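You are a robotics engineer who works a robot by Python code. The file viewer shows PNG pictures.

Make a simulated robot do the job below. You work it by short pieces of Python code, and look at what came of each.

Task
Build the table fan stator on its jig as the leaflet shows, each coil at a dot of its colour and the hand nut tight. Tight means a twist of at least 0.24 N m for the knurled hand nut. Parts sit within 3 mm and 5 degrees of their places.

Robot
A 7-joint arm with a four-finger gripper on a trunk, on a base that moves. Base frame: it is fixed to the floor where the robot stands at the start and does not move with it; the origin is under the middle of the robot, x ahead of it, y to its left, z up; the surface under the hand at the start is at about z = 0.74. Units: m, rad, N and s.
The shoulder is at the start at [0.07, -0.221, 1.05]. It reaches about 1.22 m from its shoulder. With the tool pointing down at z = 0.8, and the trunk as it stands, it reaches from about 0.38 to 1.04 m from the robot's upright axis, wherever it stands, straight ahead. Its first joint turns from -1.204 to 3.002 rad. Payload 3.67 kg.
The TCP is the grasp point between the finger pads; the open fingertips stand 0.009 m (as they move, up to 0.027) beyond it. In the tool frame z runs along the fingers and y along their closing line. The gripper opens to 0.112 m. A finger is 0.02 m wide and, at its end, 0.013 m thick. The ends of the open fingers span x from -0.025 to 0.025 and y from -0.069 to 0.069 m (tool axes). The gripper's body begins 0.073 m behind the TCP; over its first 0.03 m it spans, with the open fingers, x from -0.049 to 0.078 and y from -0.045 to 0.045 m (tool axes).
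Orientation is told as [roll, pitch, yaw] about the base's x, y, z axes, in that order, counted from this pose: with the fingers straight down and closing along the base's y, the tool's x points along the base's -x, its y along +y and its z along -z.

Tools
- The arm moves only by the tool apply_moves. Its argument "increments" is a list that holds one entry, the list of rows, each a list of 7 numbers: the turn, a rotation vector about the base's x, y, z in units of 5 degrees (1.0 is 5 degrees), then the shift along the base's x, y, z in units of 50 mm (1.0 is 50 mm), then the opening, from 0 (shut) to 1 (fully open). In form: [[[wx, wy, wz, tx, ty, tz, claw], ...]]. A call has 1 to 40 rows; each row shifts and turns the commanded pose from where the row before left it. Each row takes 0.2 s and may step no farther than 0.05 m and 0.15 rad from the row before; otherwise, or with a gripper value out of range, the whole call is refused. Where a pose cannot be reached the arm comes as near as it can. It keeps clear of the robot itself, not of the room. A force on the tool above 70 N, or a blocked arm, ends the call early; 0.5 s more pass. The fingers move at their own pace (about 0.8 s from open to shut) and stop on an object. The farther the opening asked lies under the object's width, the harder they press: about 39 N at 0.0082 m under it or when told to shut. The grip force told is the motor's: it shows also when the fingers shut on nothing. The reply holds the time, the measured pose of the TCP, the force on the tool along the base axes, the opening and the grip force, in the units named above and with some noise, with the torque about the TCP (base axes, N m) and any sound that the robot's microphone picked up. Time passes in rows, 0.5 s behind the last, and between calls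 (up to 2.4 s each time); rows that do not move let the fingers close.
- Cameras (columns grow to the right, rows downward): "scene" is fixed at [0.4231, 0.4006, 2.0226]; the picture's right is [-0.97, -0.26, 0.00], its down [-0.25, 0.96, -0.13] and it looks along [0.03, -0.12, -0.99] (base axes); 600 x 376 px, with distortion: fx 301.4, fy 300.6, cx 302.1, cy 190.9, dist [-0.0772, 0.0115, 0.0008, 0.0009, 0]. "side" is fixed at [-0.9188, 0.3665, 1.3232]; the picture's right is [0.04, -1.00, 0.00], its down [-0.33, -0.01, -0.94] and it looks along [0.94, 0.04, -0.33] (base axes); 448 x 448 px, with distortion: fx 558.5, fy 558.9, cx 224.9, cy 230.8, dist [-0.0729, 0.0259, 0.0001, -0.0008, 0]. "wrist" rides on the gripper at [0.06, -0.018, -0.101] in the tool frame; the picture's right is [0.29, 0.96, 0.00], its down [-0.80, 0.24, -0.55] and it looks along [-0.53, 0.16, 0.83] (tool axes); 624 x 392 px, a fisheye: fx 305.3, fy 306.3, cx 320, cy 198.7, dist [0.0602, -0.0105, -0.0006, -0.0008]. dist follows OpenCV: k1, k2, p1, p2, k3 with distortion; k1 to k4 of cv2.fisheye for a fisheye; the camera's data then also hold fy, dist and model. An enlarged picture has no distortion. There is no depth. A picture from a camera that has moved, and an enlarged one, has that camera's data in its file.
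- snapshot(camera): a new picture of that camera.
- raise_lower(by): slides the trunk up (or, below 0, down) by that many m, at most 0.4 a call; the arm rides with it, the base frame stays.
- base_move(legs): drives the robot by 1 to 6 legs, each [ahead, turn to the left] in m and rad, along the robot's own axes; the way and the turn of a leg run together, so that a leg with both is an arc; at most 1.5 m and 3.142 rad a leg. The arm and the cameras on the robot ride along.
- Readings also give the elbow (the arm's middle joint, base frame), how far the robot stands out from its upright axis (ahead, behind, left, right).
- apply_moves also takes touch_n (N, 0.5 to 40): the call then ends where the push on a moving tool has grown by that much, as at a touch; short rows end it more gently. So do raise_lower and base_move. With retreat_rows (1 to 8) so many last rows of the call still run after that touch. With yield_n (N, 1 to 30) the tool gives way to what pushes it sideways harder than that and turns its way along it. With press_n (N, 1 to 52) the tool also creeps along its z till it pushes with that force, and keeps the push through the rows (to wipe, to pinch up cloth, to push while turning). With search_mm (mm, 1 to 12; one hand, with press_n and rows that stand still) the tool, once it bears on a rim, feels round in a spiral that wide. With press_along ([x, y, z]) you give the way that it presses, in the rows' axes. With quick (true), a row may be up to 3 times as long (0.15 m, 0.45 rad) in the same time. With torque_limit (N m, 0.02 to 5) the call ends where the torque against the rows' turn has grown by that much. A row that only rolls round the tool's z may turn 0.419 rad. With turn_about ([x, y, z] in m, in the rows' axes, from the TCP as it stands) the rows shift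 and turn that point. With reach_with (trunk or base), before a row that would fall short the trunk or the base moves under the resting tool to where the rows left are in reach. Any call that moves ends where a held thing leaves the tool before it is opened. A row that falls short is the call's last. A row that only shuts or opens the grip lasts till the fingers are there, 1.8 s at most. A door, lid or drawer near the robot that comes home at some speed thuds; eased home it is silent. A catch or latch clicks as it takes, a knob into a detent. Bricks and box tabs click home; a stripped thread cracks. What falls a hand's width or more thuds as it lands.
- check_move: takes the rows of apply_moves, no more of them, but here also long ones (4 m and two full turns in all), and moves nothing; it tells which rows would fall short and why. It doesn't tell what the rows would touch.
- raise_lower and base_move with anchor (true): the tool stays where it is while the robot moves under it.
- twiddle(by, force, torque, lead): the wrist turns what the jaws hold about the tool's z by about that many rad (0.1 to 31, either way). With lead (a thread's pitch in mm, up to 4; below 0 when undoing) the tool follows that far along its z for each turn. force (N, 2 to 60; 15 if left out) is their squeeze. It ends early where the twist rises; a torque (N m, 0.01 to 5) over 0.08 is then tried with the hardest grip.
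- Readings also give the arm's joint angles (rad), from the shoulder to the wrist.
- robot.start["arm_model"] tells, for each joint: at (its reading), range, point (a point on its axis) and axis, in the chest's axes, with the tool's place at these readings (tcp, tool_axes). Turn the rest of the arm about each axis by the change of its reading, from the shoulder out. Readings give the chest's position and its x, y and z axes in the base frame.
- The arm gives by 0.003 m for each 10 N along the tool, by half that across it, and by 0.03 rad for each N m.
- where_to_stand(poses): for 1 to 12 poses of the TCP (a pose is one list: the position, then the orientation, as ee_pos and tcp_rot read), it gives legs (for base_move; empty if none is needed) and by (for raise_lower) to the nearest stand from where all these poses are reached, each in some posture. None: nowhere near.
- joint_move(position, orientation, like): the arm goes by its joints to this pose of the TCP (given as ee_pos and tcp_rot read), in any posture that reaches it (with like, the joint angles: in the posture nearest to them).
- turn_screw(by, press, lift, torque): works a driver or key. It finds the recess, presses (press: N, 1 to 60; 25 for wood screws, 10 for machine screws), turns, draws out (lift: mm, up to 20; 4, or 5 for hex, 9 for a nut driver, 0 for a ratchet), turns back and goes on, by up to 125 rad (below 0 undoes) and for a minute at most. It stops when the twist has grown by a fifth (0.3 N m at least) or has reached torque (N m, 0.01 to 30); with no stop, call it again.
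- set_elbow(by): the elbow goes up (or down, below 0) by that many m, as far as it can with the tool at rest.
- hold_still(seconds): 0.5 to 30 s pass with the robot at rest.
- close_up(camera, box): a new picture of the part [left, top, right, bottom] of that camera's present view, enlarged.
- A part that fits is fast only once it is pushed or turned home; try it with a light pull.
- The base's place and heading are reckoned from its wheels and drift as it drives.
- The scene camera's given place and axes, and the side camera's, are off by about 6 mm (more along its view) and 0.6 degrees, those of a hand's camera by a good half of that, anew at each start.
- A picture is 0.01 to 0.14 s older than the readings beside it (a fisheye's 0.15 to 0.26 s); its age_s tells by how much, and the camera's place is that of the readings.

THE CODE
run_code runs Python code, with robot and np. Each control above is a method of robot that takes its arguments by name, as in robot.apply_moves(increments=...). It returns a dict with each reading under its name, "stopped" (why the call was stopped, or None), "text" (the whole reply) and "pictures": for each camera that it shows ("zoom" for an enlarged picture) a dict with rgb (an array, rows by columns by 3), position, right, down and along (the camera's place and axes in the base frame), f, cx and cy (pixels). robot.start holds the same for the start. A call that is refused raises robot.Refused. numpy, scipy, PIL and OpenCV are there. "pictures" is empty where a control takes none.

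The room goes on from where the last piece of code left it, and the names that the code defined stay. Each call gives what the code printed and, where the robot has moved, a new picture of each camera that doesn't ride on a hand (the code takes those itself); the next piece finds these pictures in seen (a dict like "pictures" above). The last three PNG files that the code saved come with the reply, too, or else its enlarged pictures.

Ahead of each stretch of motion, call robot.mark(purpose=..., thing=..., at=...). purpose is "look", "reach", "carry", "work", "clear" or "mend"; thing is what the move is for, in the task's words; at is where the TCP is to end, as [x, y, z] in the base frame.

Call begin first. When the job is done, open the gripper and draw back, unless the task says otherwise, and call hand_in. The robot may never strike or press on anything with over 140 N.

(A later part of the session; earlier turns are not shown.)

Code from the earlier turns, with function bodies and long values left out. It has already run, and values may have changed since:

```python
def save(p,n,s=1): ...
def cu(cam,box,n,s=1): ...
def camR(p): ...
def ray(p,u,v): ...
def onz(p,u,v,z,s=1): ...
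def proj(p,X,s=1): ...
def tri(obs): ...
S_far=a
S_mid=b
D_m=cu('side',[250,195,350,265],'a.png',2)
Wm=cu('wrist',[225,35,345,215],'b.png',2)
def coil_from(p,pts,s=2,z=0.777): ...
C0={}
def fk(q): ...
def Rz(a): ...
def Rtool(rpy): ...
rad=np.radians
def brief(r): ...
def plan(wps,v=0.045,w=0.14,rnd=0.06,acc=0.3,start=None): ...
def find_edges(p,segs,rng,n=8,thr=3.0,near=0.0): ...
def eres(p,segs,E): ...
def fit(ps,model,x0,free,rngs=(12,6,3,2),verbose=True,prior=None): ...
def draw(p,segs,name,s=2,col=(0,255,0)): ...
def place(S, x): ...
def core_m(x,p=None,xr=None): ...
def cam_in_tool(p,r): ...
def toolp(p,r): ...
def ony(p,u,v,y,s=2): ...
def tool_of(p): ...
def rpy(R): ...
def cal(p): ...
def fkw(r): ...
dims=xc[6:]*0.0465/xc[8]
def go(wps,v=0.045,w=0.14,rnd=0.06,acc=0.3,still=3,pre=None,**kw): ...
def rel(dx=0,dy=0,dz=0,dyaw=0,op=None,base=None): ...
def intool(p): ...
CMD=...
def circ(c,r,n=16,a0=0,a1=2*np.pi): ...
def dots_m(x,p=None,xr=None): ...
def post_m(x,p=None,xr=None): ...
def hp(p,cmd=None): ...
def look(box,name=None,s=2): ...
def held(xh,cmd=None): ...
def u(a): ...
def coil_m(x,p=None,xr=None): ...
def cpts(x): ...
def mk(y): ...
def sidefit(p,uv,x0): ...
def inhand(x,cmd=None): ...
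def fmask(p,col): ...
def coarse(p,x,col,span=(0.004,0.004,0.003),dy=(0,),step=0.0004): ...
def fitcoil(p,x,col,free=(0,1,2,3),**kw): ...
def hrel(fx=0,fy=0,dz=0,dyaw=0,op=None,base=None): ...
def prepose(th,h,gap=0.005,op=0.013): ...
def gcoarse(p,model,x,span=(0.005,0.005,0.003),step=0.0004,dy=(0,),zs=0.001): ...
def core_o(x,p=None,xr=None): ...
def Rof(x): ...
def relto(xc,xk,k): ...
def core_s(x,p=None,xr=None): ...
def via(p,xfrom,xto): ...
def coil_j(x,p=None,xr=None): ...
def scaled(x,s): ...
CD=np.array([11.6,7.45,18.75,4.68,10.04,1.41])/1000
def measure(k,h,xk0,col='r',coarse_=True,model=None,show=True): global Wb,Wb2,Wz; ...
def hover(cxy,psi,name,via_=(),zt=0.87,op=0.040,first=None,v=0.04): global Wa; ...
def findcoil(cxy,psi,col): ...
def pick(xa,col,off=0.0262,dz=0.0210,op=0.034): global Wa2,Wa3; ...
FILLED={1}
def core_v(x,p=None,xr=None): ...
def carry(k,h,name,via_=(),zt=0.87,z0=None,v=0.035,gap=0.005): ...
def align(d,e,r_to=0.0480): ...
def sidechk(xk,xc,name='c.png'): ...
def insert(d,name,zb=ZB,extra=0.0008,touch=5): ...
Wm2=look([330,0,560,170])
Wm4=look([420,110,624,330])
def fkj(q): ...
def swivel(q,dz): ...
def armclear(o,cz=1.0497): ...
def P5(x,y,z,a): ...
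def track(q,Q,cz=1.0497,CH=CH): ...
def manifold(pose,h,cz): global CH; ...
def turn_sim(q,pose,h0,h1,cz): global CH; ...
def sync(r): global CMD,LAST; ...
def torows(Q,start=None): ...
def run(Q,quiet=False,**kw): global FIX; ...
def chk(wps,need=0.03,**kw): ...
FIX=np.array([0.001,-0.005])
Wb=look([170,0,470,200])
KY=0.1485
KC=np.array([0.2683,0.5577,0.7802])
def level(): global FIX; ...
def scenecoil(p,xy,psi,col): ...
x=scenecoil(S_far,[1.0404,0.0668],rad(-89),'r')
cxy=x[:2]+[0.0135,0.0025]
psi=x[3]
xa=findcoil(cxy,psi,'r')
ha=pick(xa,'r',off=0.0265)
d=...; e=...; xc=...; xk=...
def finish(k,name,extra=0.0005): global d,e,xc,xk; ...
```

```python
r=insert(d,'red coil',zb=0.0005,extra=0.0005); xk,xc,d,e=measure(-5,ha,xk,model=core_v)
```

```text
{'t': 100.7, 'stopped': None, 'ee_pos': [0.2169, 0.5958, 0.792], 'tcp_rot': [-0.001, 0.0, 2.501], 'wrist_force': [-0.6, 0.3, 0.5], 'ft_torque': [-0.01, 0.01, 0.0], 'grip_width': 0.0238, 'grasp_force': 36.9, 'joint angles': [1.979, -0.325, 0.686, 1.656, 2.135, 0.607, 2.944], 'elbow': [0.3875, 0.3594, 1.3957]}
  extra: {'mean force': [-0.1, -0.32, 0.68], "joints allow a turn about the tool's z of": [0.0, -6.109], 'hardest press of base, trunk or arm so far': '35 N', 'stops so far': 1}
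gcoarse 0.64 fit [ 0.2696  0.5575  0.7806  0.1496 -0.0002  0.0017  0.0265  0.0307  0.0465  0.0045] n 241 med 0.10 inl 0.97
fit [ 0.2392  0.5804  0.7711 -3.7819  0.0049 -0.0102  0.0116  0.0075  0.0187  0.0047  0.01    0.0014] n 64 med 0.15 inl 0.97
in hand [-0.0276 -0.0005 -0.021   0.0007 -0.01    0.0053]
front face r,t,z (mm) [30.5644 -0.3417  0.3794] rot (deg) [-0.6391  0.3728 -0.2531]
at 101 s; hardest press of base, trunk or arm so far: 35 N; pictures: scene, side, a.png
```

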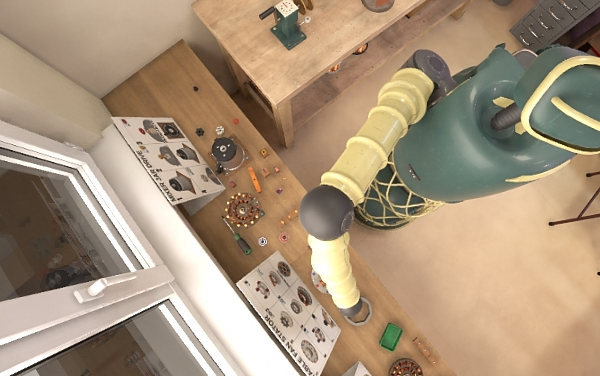

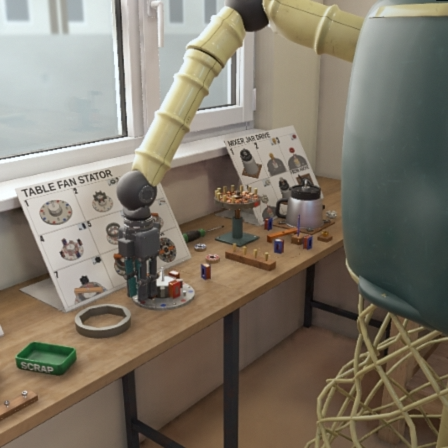

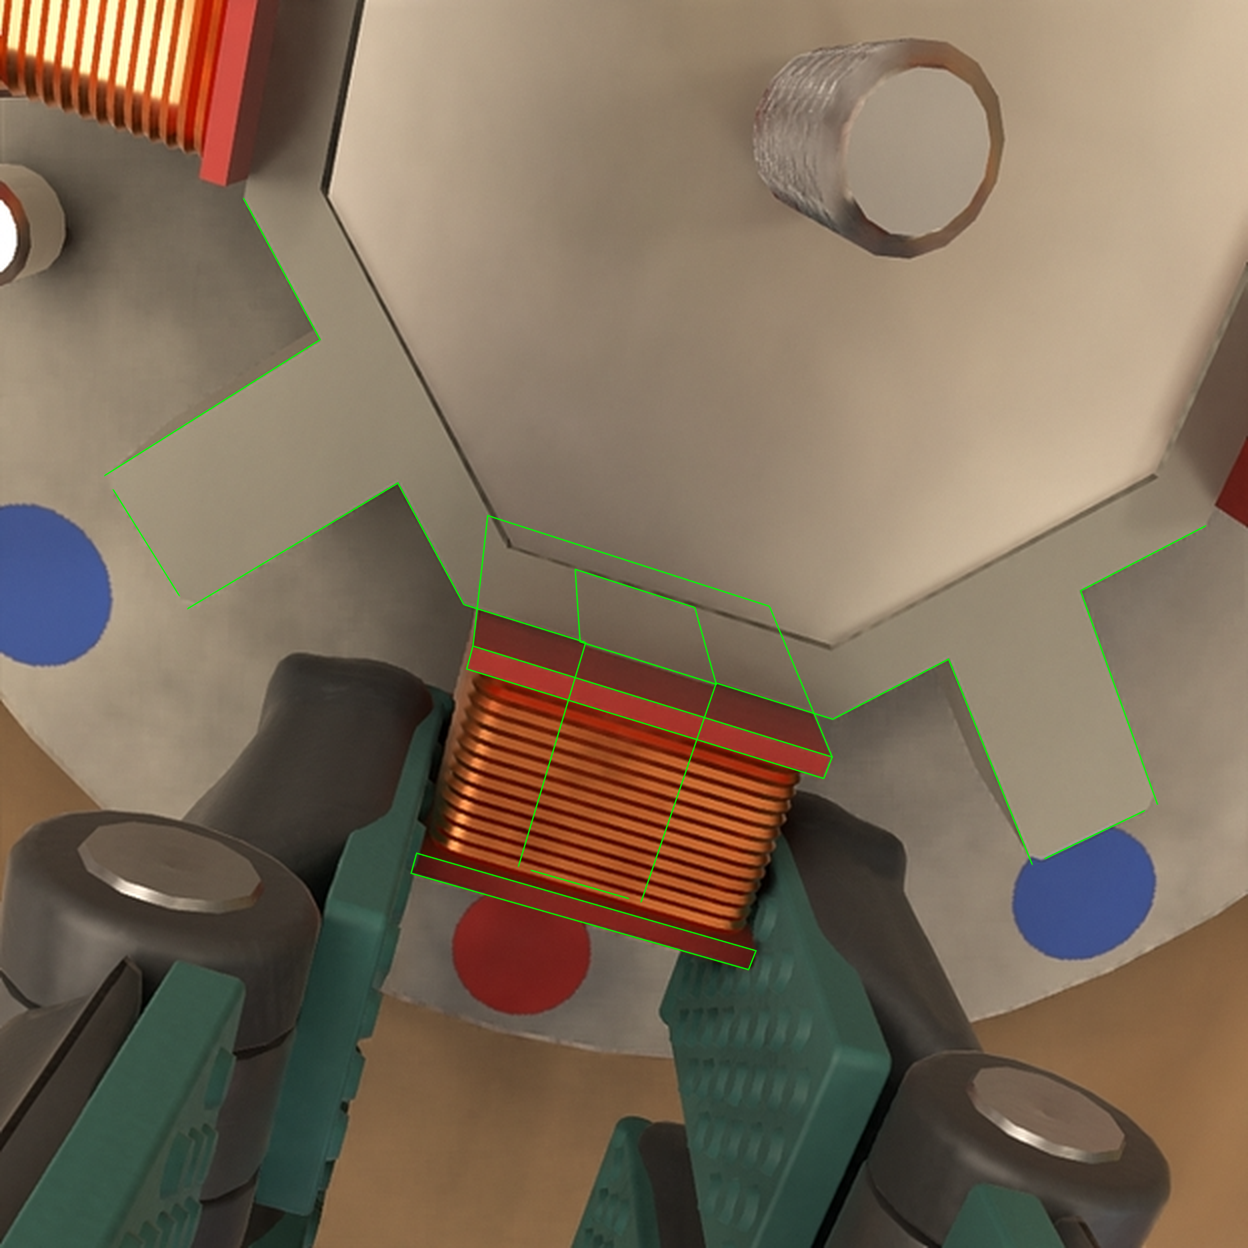

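```python
FILLED.add(-5); KY=0.149; KC=np.array([0.2690,0.5578,0.7804])
Pw=cal(Wm); B={}
for n,ps in (('B_a',rad(50)),('B_b',rad(-27.3)),('B_c',rad(49.4))):
    x=coarse(Pw,np.r_[C0[n][0][:2]+[0.001,0.002],0.759,ps,0,0,CD],'b',span=(.008,.008,0),dy=rad([-2,0,2])); B[n]=fit(Pw,coil_m,x,[0,1,3],rngs=(3,2,1.5))
draw(Pw,np.concatenate([coil_m(x) for x in B.values()]),'a.png')
# side camera shifted so that it agrees at coil B_b
X=cpts(B['B_b'])[0]; dd=ray(D_m,(283+.5)/2-.5,(547+.5)/2-.5); off=(X-D_m['position']); off-=dd*(dd@off); Ds=dict(D_m); Ds['position']=D_m['position']+off; print(off)
def curve_tri(p,pts,q,poly):
    poly=np.array(poly,float); t=np.linspace(0,len(poly)-1,300); C=np.c_[np.interp(t,range(len(poly)),poly[:,0]),np.interp(t,range(len(poly)),poly[:,1])]
    out=[]
    for a in pts:
        d1=ray(p,(a[0]+.5)/2-.5,(a[1]+.5)/2-.5); s=np.linspace(0.2,0.45,500); X=p['position']+s[:,None]*d1; X=X[X[:,2]>0.738]; uv=proj(q,X,2)
        D=np.linalg.norm(uv[:,None]-C[None],axis=2).min(1); out.append(np.r_[X[D.argmin()],D.min()])
    return np.array(out)
print('needle',tri([(Pw,407,680,2),(Ds,439,306,2)]))
print(curve_tri(Pw,[(430,612),(465,535),(500,455),(520,380),(545,260),(570,150),(600,50),(627,0)],Ds,[(438,305),(429,400),(428,460),(433,540),(441,610),(443,655),(430,680),(380,692),(300,697)]))
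print(curve_tri(Pw,[(1062,0),(1125,110),(1157,280),(1145,450),(1115,640),(1108,800),(1140,905)],Ds,[(88,200),(95,250),(88,380),(78,500),(74,600),(88,645),(130,663),(220,685),(300,697)]))
print('bar',coil_from(Pw,[(374,833),(886,641),(914,725),(416,902)],z=0.761))
print('handle',onz(S_mid,150,410,0.822,2),onz(S_mid,128,380,0.822,2),'Bc scene',onz(S_mid,304,520,.778,2))
save(Wm2,'b.png',2); save(Wm4,'c.png',2)
```

```text
coarse 0.45 fit [0.603  0.1798 0.759  0.8699 0.     0.     0.0116 0.0075 0.0187 0.0047 0.01   0.0014] n 73 med 0.34 inl 0.99
coarse 0.41 fit [ 0.5688  0.2655  0.759  -0.4579  0.      0.      0.0116  0.0075  0.0187  0.0047  0.01    0.0014] n 62 med 0.25 inl 0.95
coarse 0.58 fit [0.7681 0.2891 0.759  0.8916 0.     0.     0.0116 0.0075 0.0187 0.0047 0.01   0.0014] n 74 med 0.24 inl 0.86
[ 0.0006 -0.007   0.0029]
needle (array([0.6479, 0.2043, 0.8291]), [0.0004, 0.0004])
[[0.6377 0.2057 0.8233 0.3276]
 [0.6283 0.2073 0.8089 0.443 ]
 [0.6207 0.208  0.7848 0.8136]
 [0.6059 0.2094 0.7894 0.9059]
 [0.5818 0.2119 0.8105 0.1144]
 [0.5633 0.214  0.8255 0.0244]
 [0.5549 0.2106 0.776  0.151 ]
 [0.5499 0.21   0.7382 0.4308]]
[[ 0.5271  0.2838  0.7438  1.3092]
 [ 0.5399  0.3007  0.7434  1.0254]
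 [ 0.5652  0.3175  0.7397  0.5595]
 [ 0.5912  0.3225  0.7609  0.5856]
 [ 0.6136  0.3197  0.8079  0.3514]
 [ 0.6248  0.3176  0.8535  0.2719]
 [ 0.6334  0.3244  0.87   14.0701]]
bar (array([0.6841, 0.2459, 0.761 ]), np.float64(37.72910160366351), np.float64(0.1159932367599897), np.float64(0.018162055605430882))
handle [0.8144 0.2663 0.822 ] [0.8259 0.2573 0.822 ] Bc scene [0.7575 0.288  0.778 ]
at 101 s; hardest press of base, trunk or arm so far: 35 N; pictures: a.png, b.png, c.png
```

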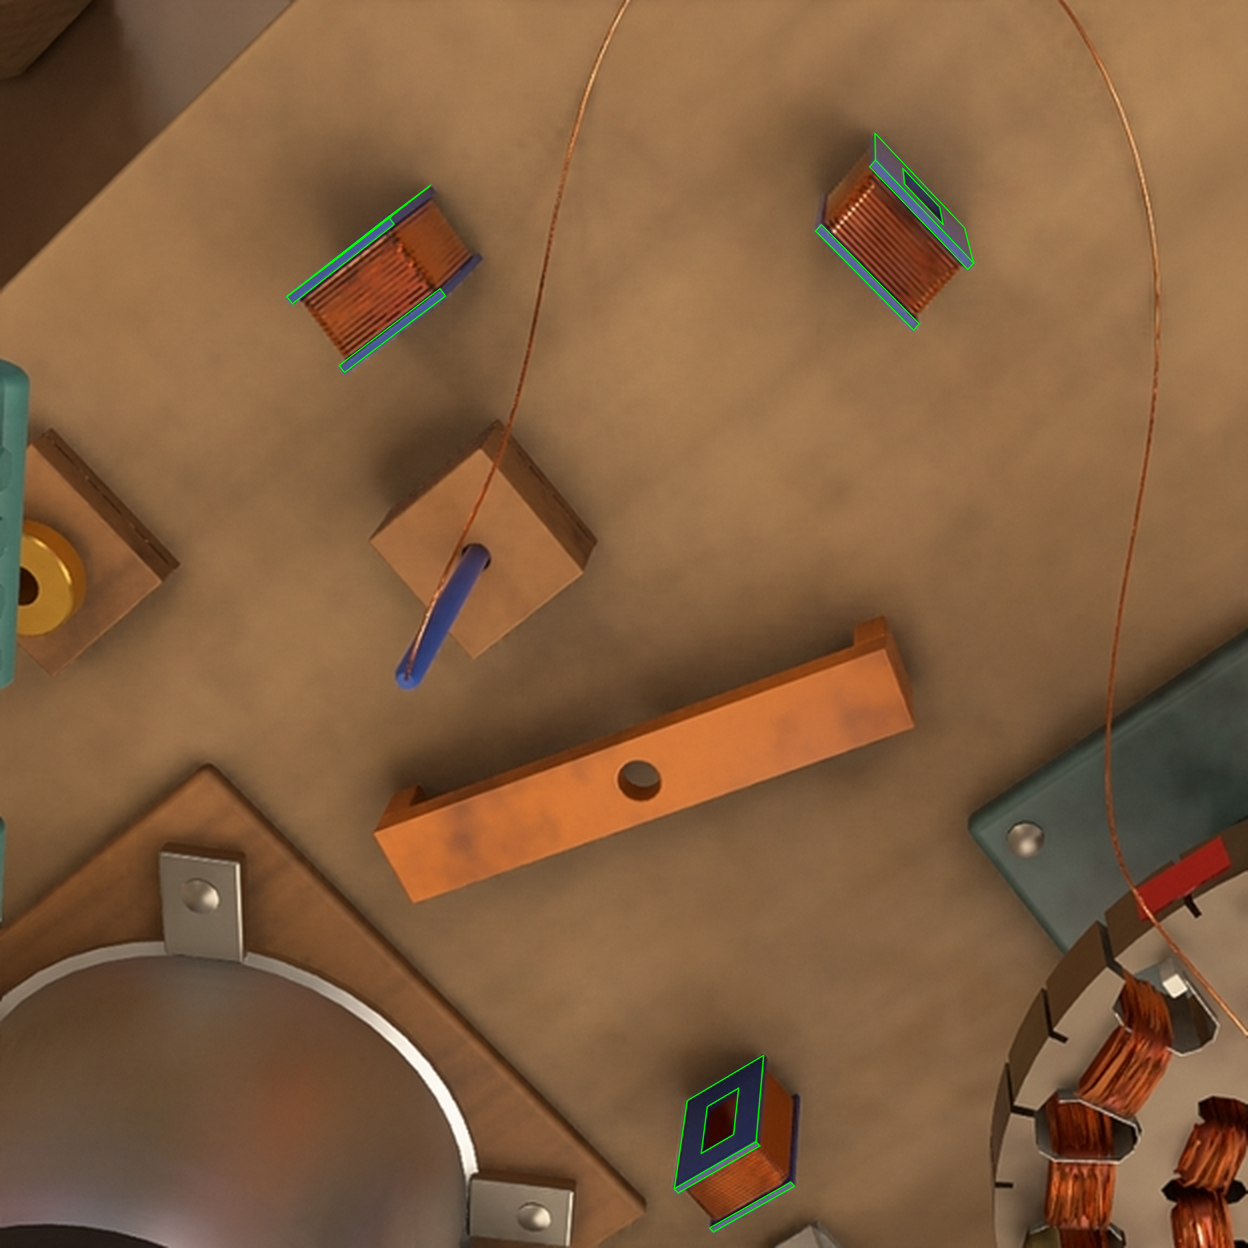

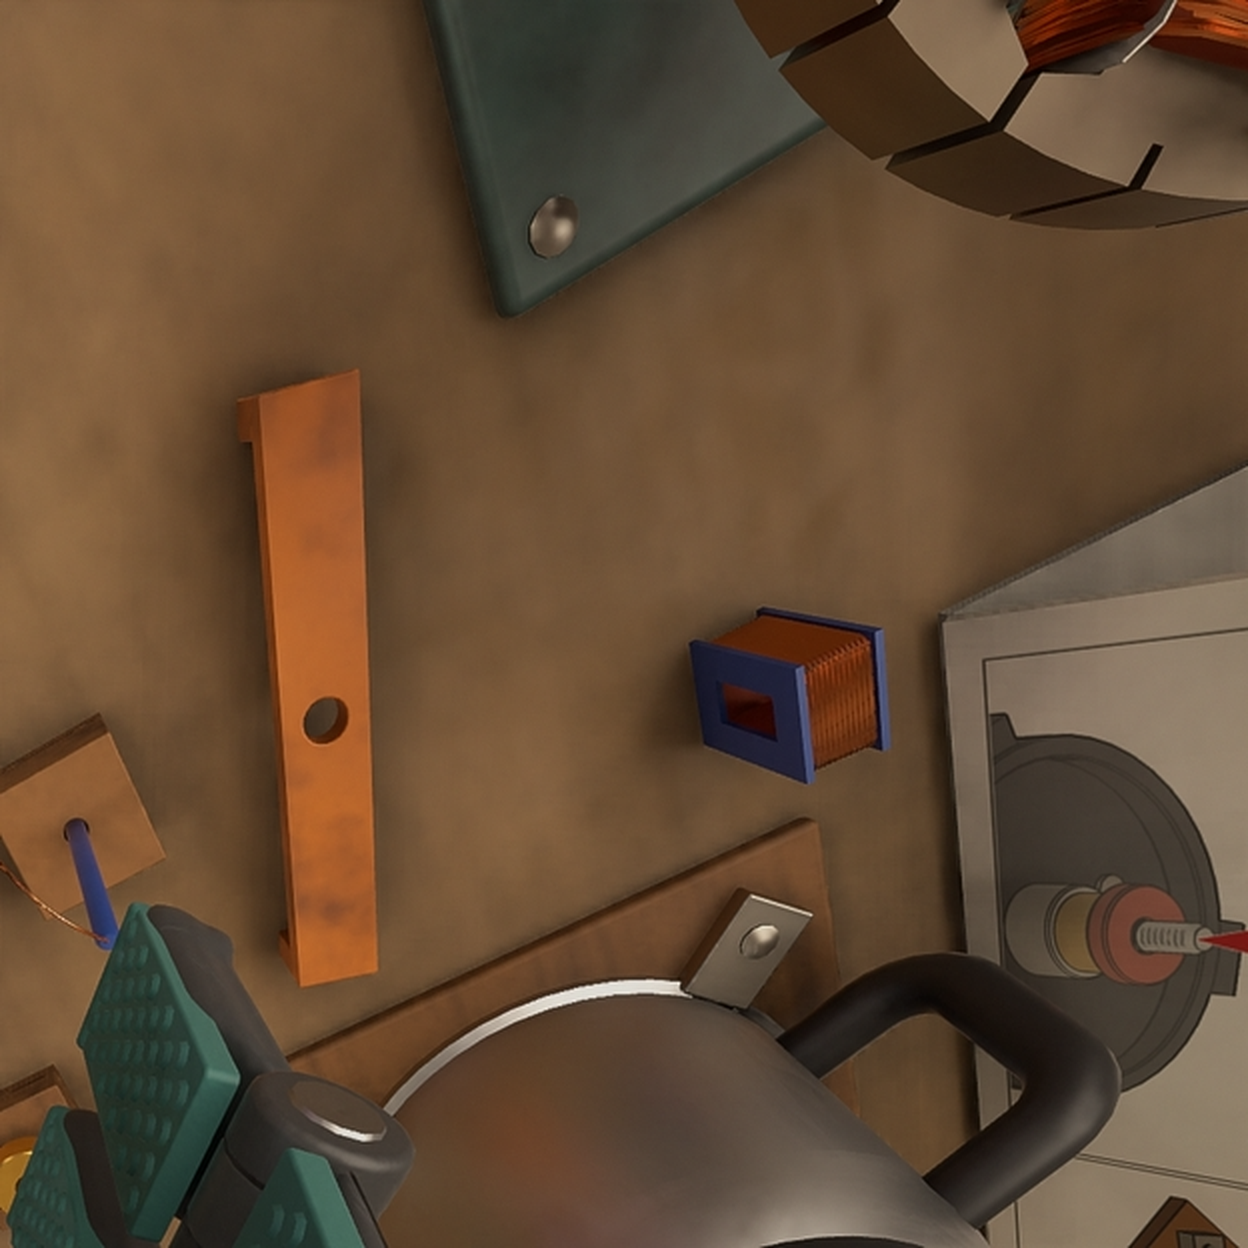

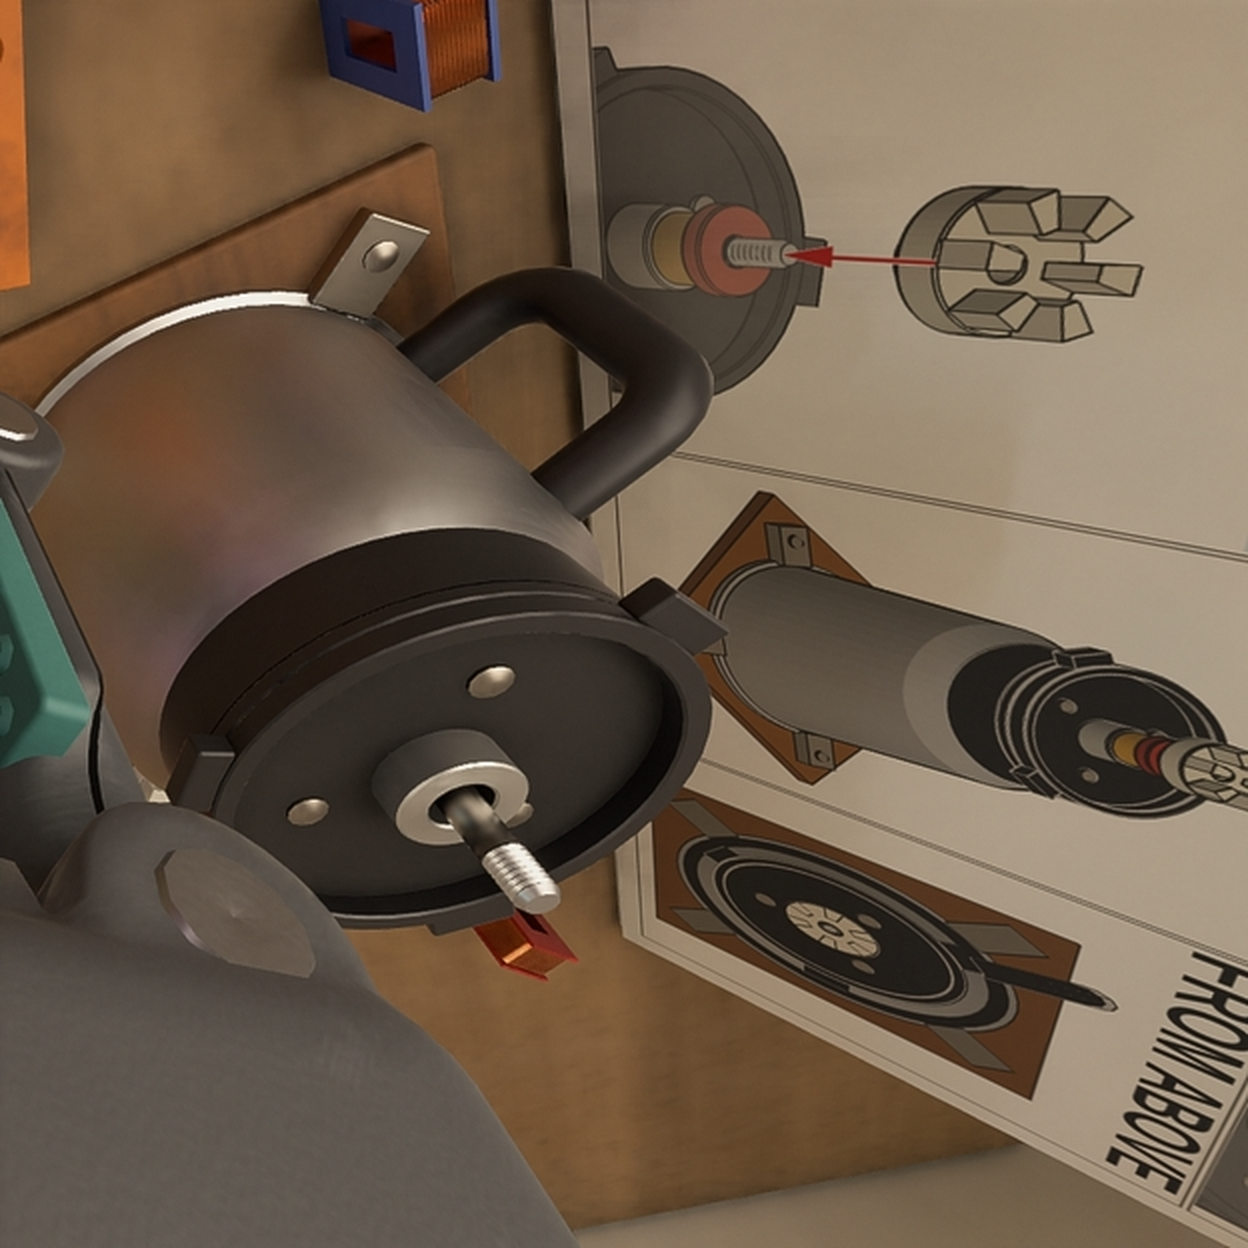

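```python
cxy=B['B_b'][:2]+[-0.001,0.003]; psi=B['B_b'][3]-np.pi
hover(cxy,psi,('red coil','blue coil'),zt=0.875,v=0.04)
xa=findcoil(cxy,psi,'b')
Dj=cu('side',[126,238,200,312],'c.png',2)
```

```text
18 rows: every row is in reach | winder clearance 0.308 elbow end [0.6093 0.1068 1.4884] min z 1.40 max nd 0.52 lim [0.7  0.08 1.8  0.33 0.69 1.33 0.06]
{'t': 105.6, 'stopped': None, 'ee_pos': [0.5456, 0.2796, 0.8219], 'tcp_rot': [0.001, 0.002, 2.679], 'wrist_force': [-0.6, 0.9, 0.0], 'ft_torque': [0.0, 0.01, 0.02], 'grip_width': 0.0392, 'grasp_force': 0.1, 'joint angles': [2.201, 0.234, 0.195, 2.149, 1.784, 0.304, 2.55], 'elbow': [0.5895, 0.1326, 1.4985]}
  extra: {'mean force': [-0.26, 0.04, -0.12], "joints allow a turn about the tool's z of": [1.396, -5.585], 'hardest press of base, trunk or arm so far': '35 N', 'stops so far': 1}
coarse 0.44 fit [ 0.5672  0.2687  0.7611 -3.593   0.      0.      0.0116  0.0075  0.0187  0.0047  0.01    0.0014] n 99 med 0.09 inl 1.00
at 106 s; hardest press of base, trunk or arm so far: 35 N; pictures: scene, side, b.png, a.png, c.png
```

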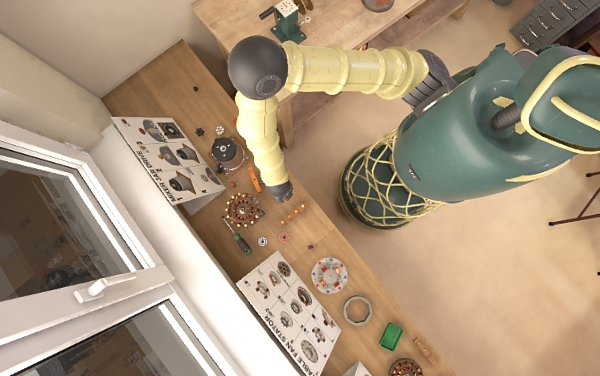

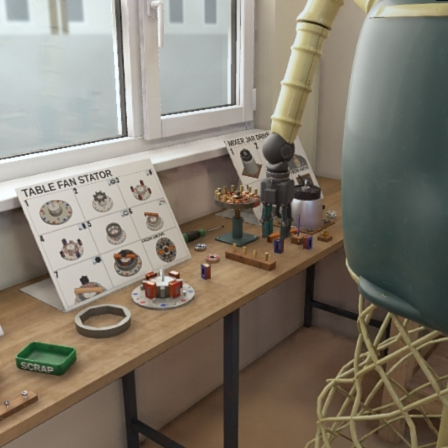

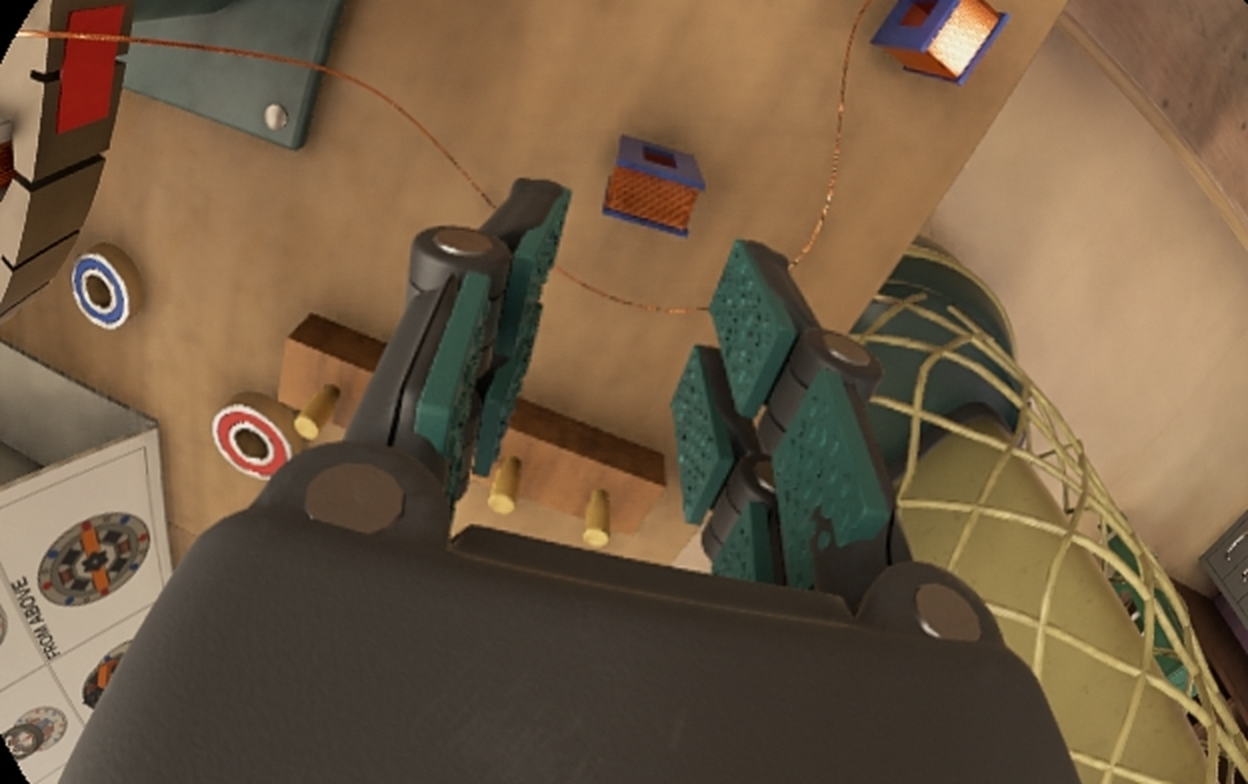

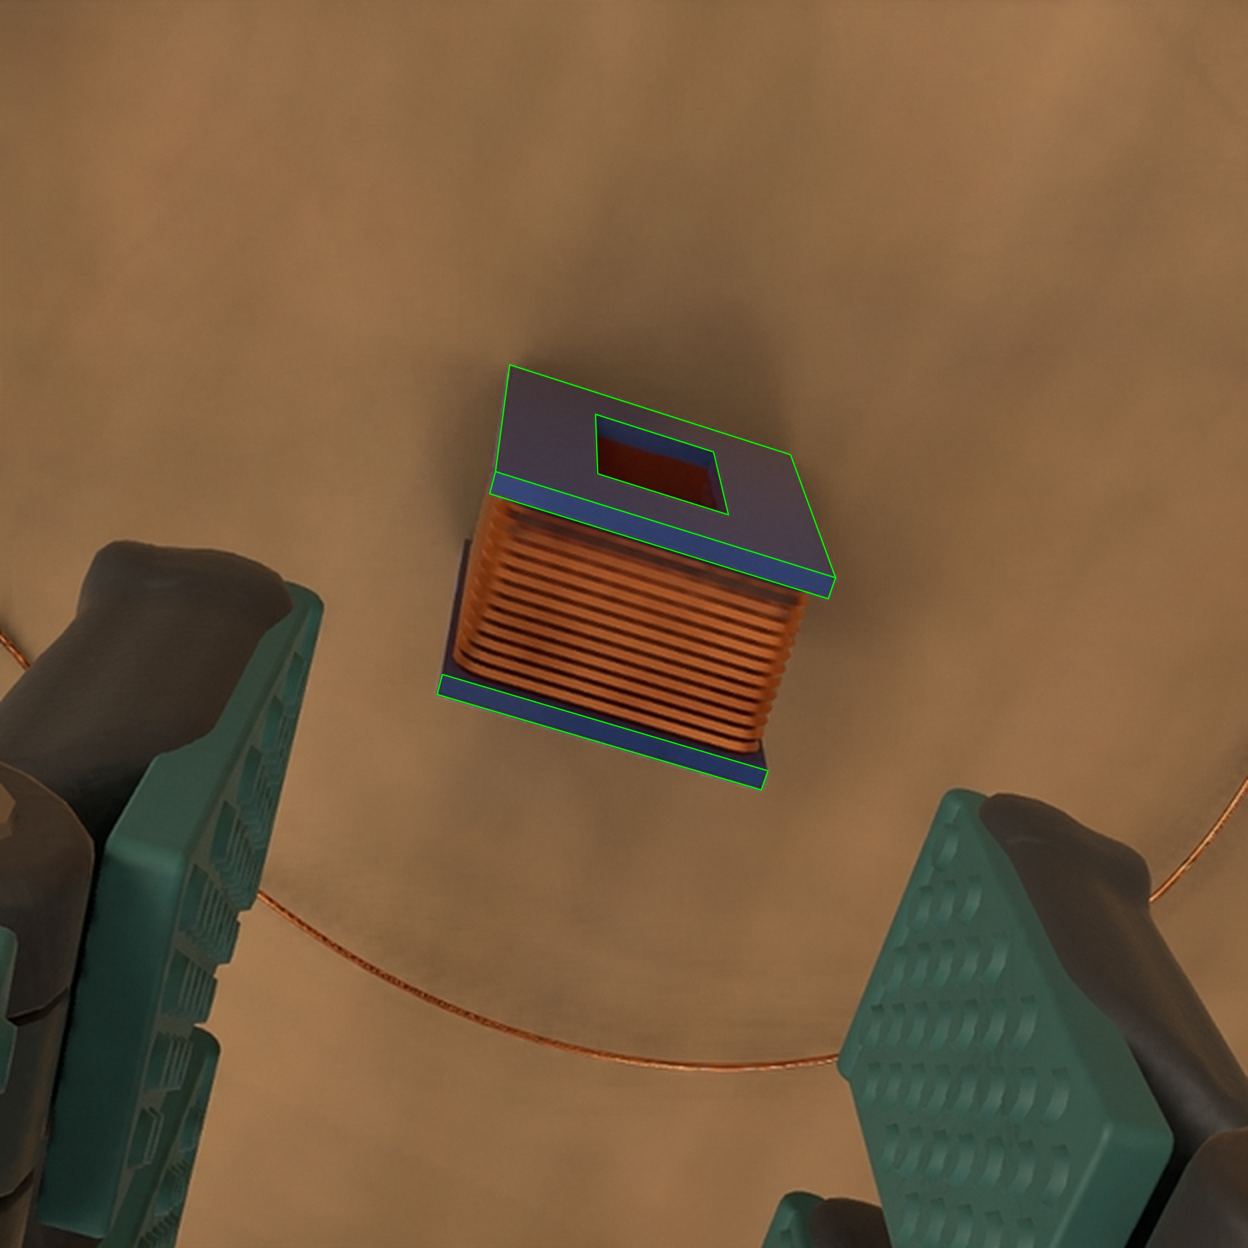

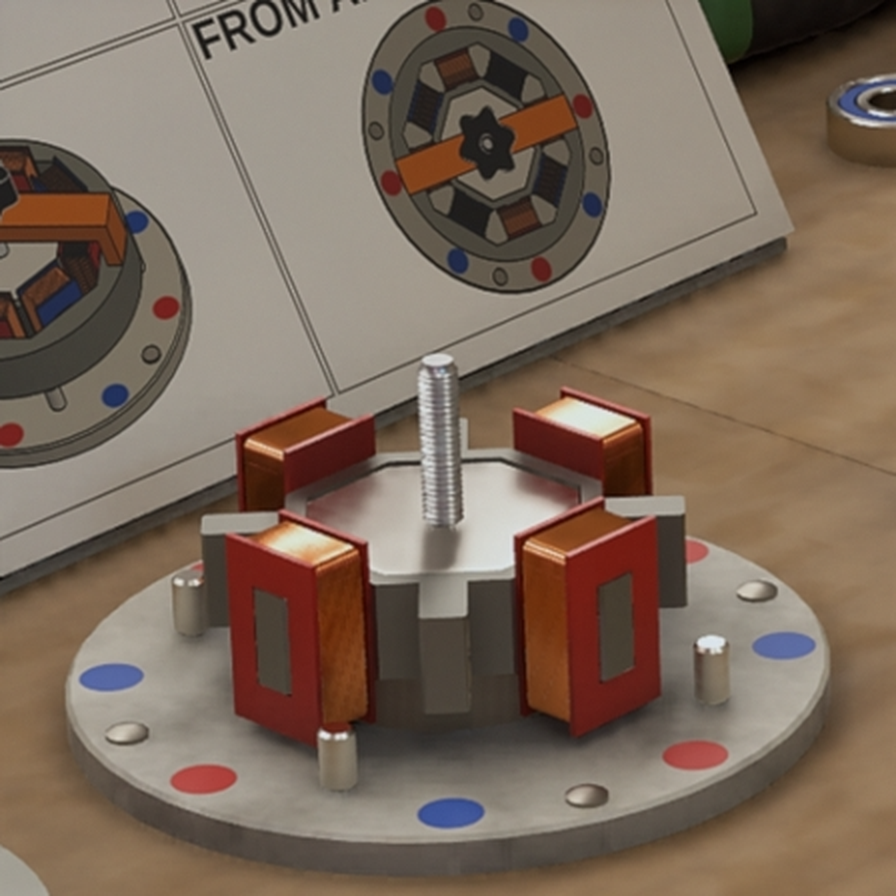

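```python
ha=pick(xa,'b',off=0.0273)
if ha is not None and abs(ha[3])<0.03:
    r=carry(-4,ha,'blue coil',zt=0.87,v=0.04,gap=0.0045)
    if r and not r['stopped']:
        xk,xc,d,e=measure(-4,ha,np.r_[KC,KY,0,0,dims],model=core_v); print(CMD); draw(Wb,core_v(xk),'b.png')
```

```text
{'t': 107.3, 'stopped': None, 'ee_pos': [0.5414, 0.2805, 0.7807], 'tcp_rot': [0.003, -0.002, 2.687], 'wrist_force': [0.0, 0.1, 1.0], 'ft_torque': [0.01, 0.03, -0.02], 'grip_width': 0.034, 'grasp_force': 0.0, 'joint angles': [2.131, 0.154, 0.148, 2.117, 1.682, 0.208, 2.674], 'elbow': [0.5741, 0.1764, 1.4754]}
  extra: {'mean force': [0.31, 0.13, 0.15], "joints allow a turn about the tool's z of": [1.396, -5.585], 'hardest press of base, trunk or arm so far': '35 N', 'stops so far': 1}
coarse 0.45 fit [ 0.5678  0.2699  0.7609 -3.5933  0.      0.      0.0116  0.0075  0.0187  0.0047  0.01    0.0014] n 106 med 0.06 inl 0.98
[-0.0273 -0.0014 -0.0212 -0.0003  0.      0.    ]
{'t': 108.2, 'stopped': None, 'ee_pos': [0.5415, 0.2819, 0.7807], 'tcp_rot': [-0.002, 0.004, 2.688], 'wrist_force': [-0.5, 0.7, 0.1], 'ft_torque': [0.0, -0.06, 0.01], 'grip_width': 0.0237, 'grasp_force': 35.3, 'joint angles': [2.131, 0.14, 0.141, 2.115, 1.669, 0.199, 2.693], 'elbow': [0.5729, 0.1816, 1.4713]}
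  extra: {'mean force': [0.14, -0.24, 0.73], "joints allow a turn about the tool's z of": [1.396, -5.585], 'hardest press of base, trunk or arm so far': '35 N', 'stops so far': 1}
coarse 0.45 fit [ 0.5672  0.2705  0.7612 -3.5921 -0.0018  0.0041  0.0116  0.0075  0.0187  0.0047  0.01    0.0014] n 109 med 0.08 inl 0.98
held [-0.0266 -0.0002 -0.0208  0.0009  0.0034 -0.0029]
18 rows: every row is in reach | winder clearance 0.316 elbow end [0.3913 0.3537 1.4039] min z 1.40 max nd 0.52 lim [0.69 0.09 1.76 0.33 0.84 1.35 0.37]
{'t': 112.5, 'stopped': None, 'ee_pos': [0.1832, 0.5458, 0.7901], 'tcp_rot': [-0.003, -0.002, -2.992], 'wrist_force': [-0.9, 0.0, -0.9], 'ft_torque': [-0.04, 0.03, -0.03], 'grip_width': 0.0237, 'grasp_force': 35.5, 'joint angles': [1.92, -0.241, 0.796, 1.791, 1.836, 0.688, 2.428], 'elbow': [0.4282, 0.3449, 1.3745]}
  extra: {'mean force': [-0.01, 0.04, -0.61], "joints allow a turn about the tool's z of": [0.524, -5.411], 'hardest press of base, trunk or arm so far': '35 N', 'stops so far': 1}
gcoarse 0.79 fit [ 0.2699  0.5568  0.7812  0.1483  0.0015 -0.0021  0.0265  0.0307  0.0465  0.0045] n 107 med 0.08 inl 1.00
fit [ 0.2111  0.5491  0.7708 -2.9933 -0.0024  0.0062  0.0116  0.0075  0.0187  0.0047  0.01    0.0014] n 104 med 0.08 inl 0.99
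in hand [-0.0266 -0.0003 -0.021   0.0003  0.0014 -0.0065]
front face r,t,z (mm) [51.8812 -1.0593 -0.5048] rot (deg) [ 0.1467 -0.5039  0.0032]
[ 0.1849  0.545   0.7918 -2.9935  0.013 ]
at 113 s; hardest press of base, trunk or arm so far: 35 N; pictures: scene, side, a.png, b.png
```

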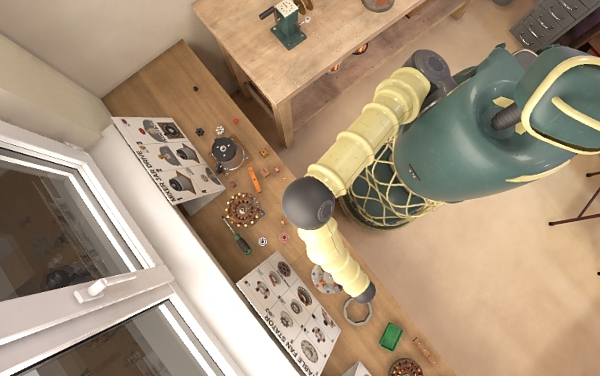

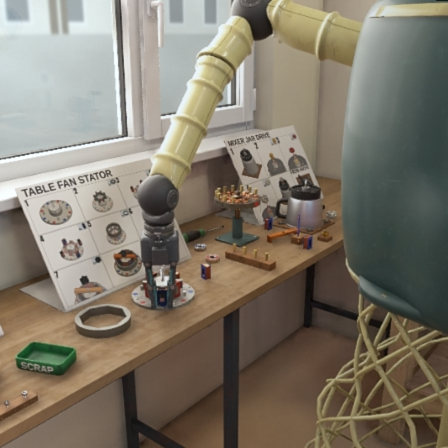

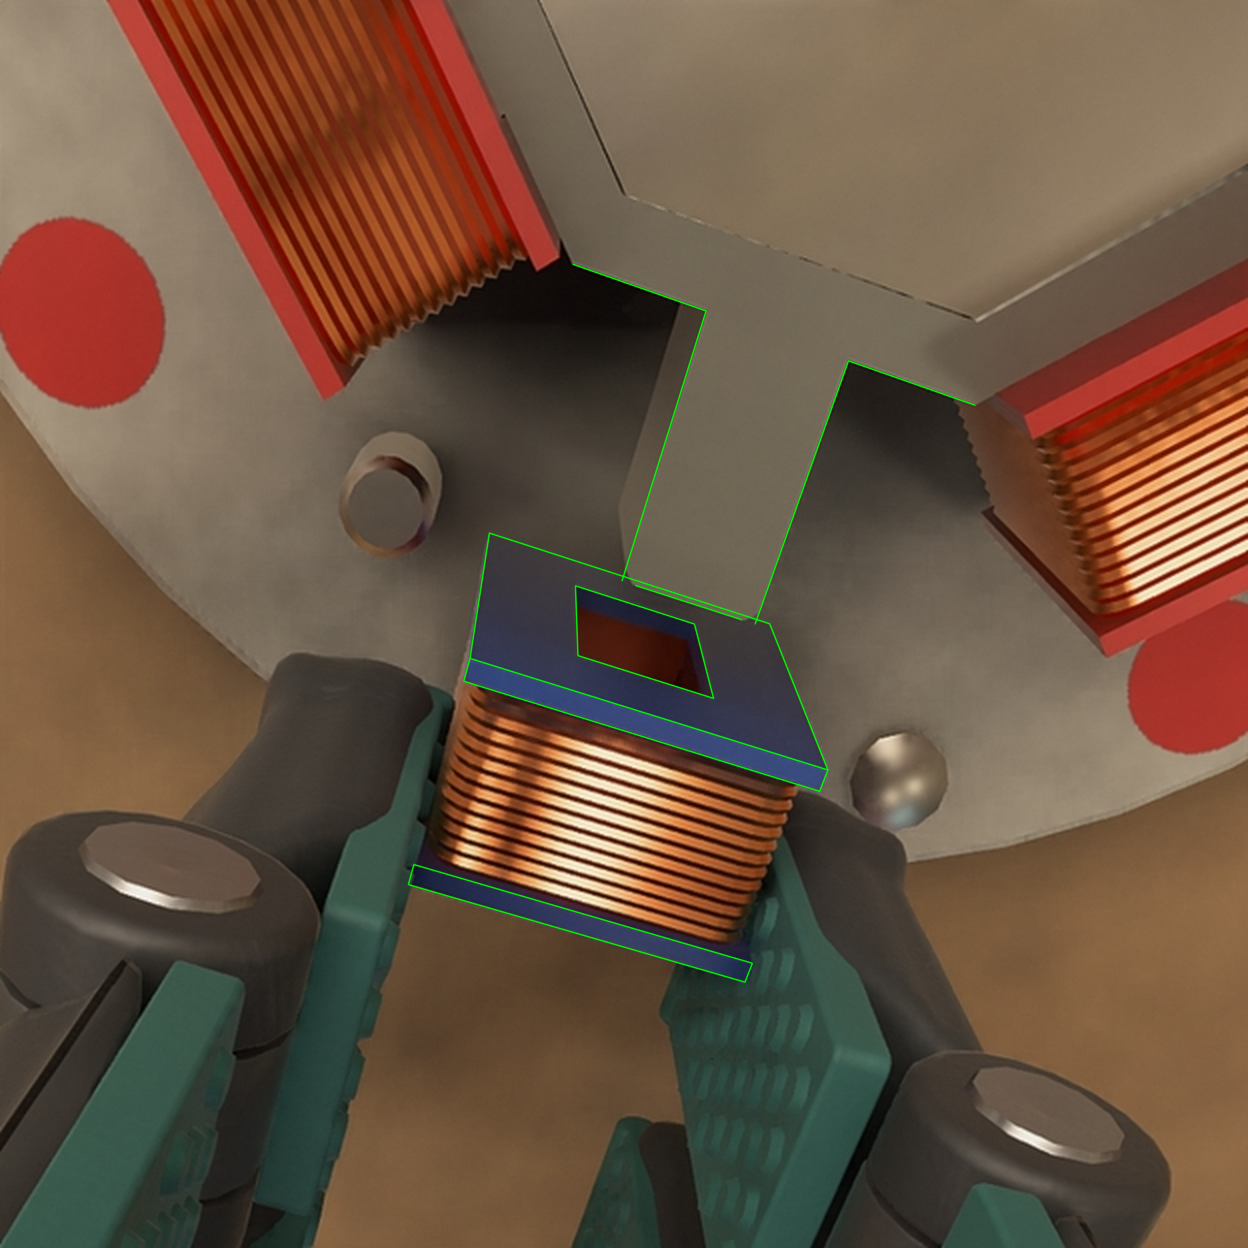

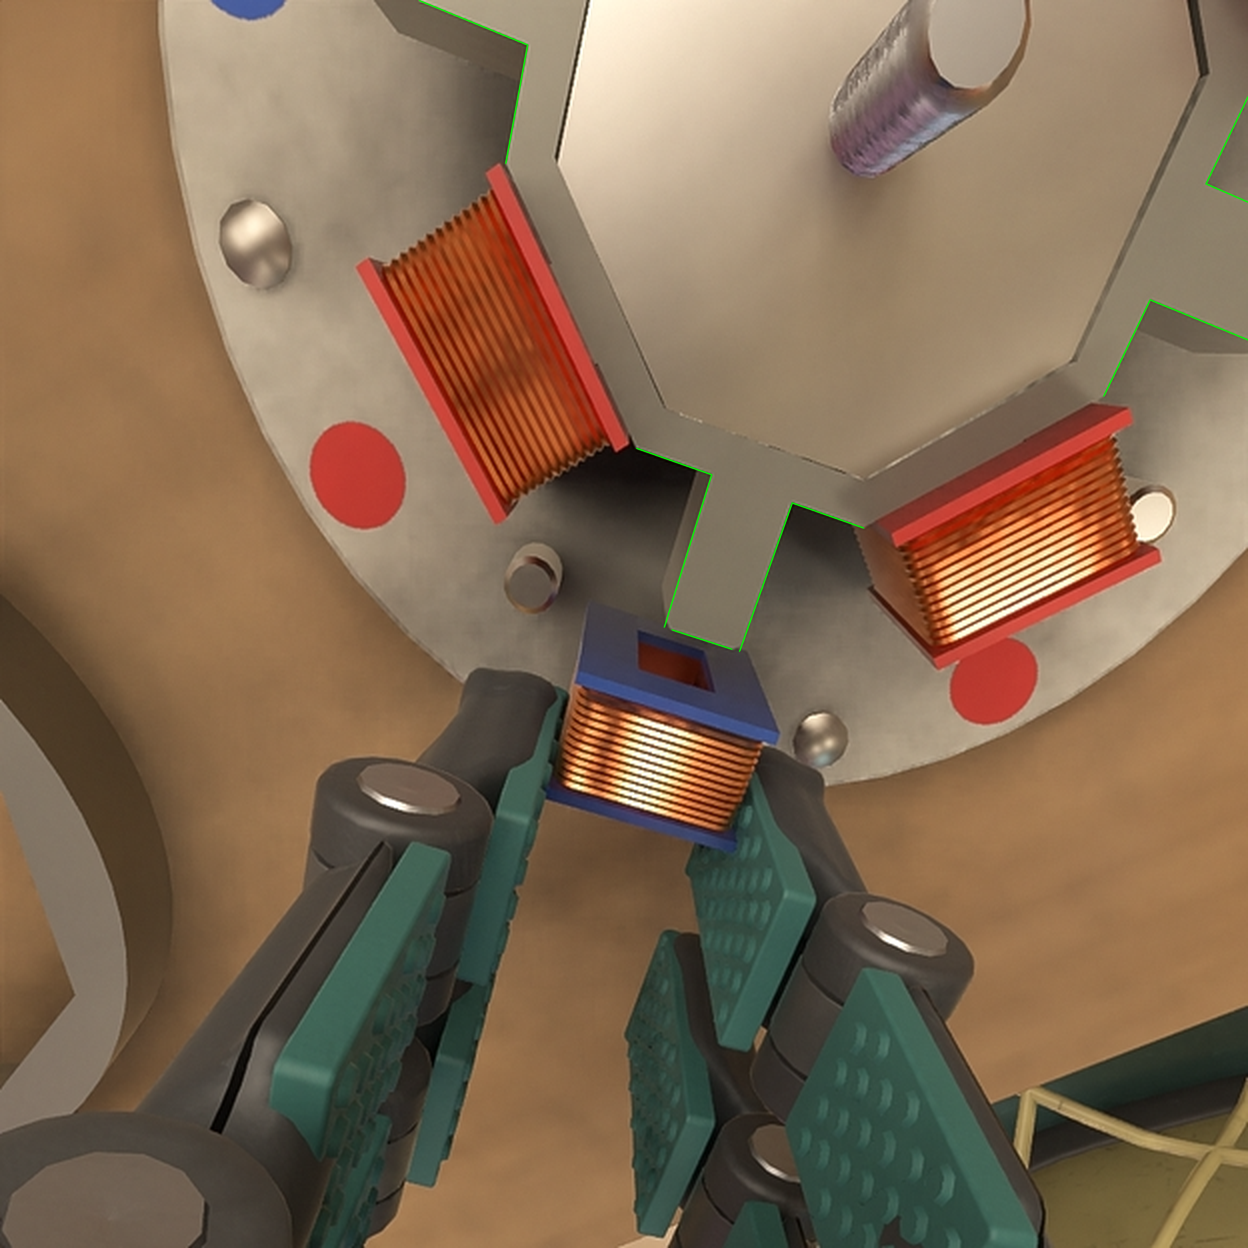

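```python
def finish(k,name,extra=0.0003):
    global xk,xc,d,e
    if abs(d[1])>0.0005 or abs(d[2]-0.0003)>0.0005:
        r=go([hrel(-(d[0]-0.0484),-0.85*d[1],0.75*(0.0003-d[2]))],v=0.003,acc=0.6,still=2); xk,xc,d,e=measure(k,ha,xk,model=core_v,coarse_=False)
    if abs(d[1])<0.0014 and abs(d[2]-0.0003)<0.0011:
        r=insert(d,name,zb=0.0003,extra=extra,touch=4); xk,xc,d,e=measure(k,ha,xk,model=core_v)
    else: print('not inserted')
finish(-4,'blue coil')
Dj=cu('side',[126,248,200,322],'c.png',2)
```

```text
{'t': 113.6, 'stopped': None, 'ee_pos': [0.1883, 0.5442, 0.7925], 'tcp_rot': [-0.003, -0.002, -2.992], 'wrist_force': [-0.5, 0.0, -1.1], 'ft_torque': [0.0, 0.01, 0.0], 'grip_width': 0.0237, 'grasp_force': 35.6, 'joint angles': [1.923, -0.232, 0.794, 1.796, 1.834, 0.686, 2.423], 'elbow': [0.4324, 0.3433, 1.3796]}
  extra: {'mean force': [0.06, -0.03, -0.7], "joints allow a turn about the tool's z of": [0.524, -5.411], 'hardest press of base, trunk or arm so far': '35 N', 'stops so far': 1}
gcoarse 0.85 fit [0.2687 0.5575 0.7811 0.1478 0.0009 0.0023 0.0265 0.0307 0.0465 0.0045] n 120 med 0.08 inl 1.00
fit [ 0.2147  0.5488  0.7713 -2.9933 -0.0014  0.0078  0.0116  0.0075  0.0187  0.0047  0.01    0.0014] n 90 med 0.10 inl 0.93
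in hand [-0.0265 -0.0003 -0.0211  0.0003  0.0003 -0.0079]
front face r,t,z (mm) [47.2206  0.6645 -0.0204] rot (deg) [ 0.0843 -0.3293  0.0287]
{'t': 116.8, 'stopped': None, 'ee_pos': [0.2046, 0.5481, 0.7925], 'tcp_rot': [-0.003, -0.002, -2.992], 'wrist_force': [-1.4, -1.2, 0.1], 'ft_torque': [-0.01, -0.04, 0.04], 'grip_width': 0.0237, 'grasp_force': 35.0, 'joint angles': [1.918, -0.209, 0.787, 1.789, 1.838, 0.691, 2.391], 'elbow': [0.4409, 0.3409, 1.3756]}
  extra: {'mean force': [-1.6, -0.96, 0.31], "joints allow a turn about the tool's z of": [0.698, -5.411], 'hardest press of base, trunk or arm so far': '35 N', 'stops so far': 1}
gcoarse 0.52 fit [ 0.2693  0.5576  0.7814  0.1535 -0.0001 -0.0013  0.0265  0.0307  0.0465  0.0045] n 150 med 0.14 inl 0.91
fit [ 0.2312  0.5518  0.7715 -2.9907 -0.0081  0.0102  0.0116  0.0075  0.0187  0.0047  0.01    0.0014] n 65 med 0.10 inl 0.98
in hand [-0.0264 -0.0002 -0.0212  0.0028  0.0066 -0.0112]
front face r,t,z (mm) [31.1003 -0.0944 -0.0595] rot (deg) [ 0.3588 -0.7193 -0.1483]
at 117 s; hardest press of base, trunk or arm so far: 35 N; pictures: scene, side, a.png, c.png
```

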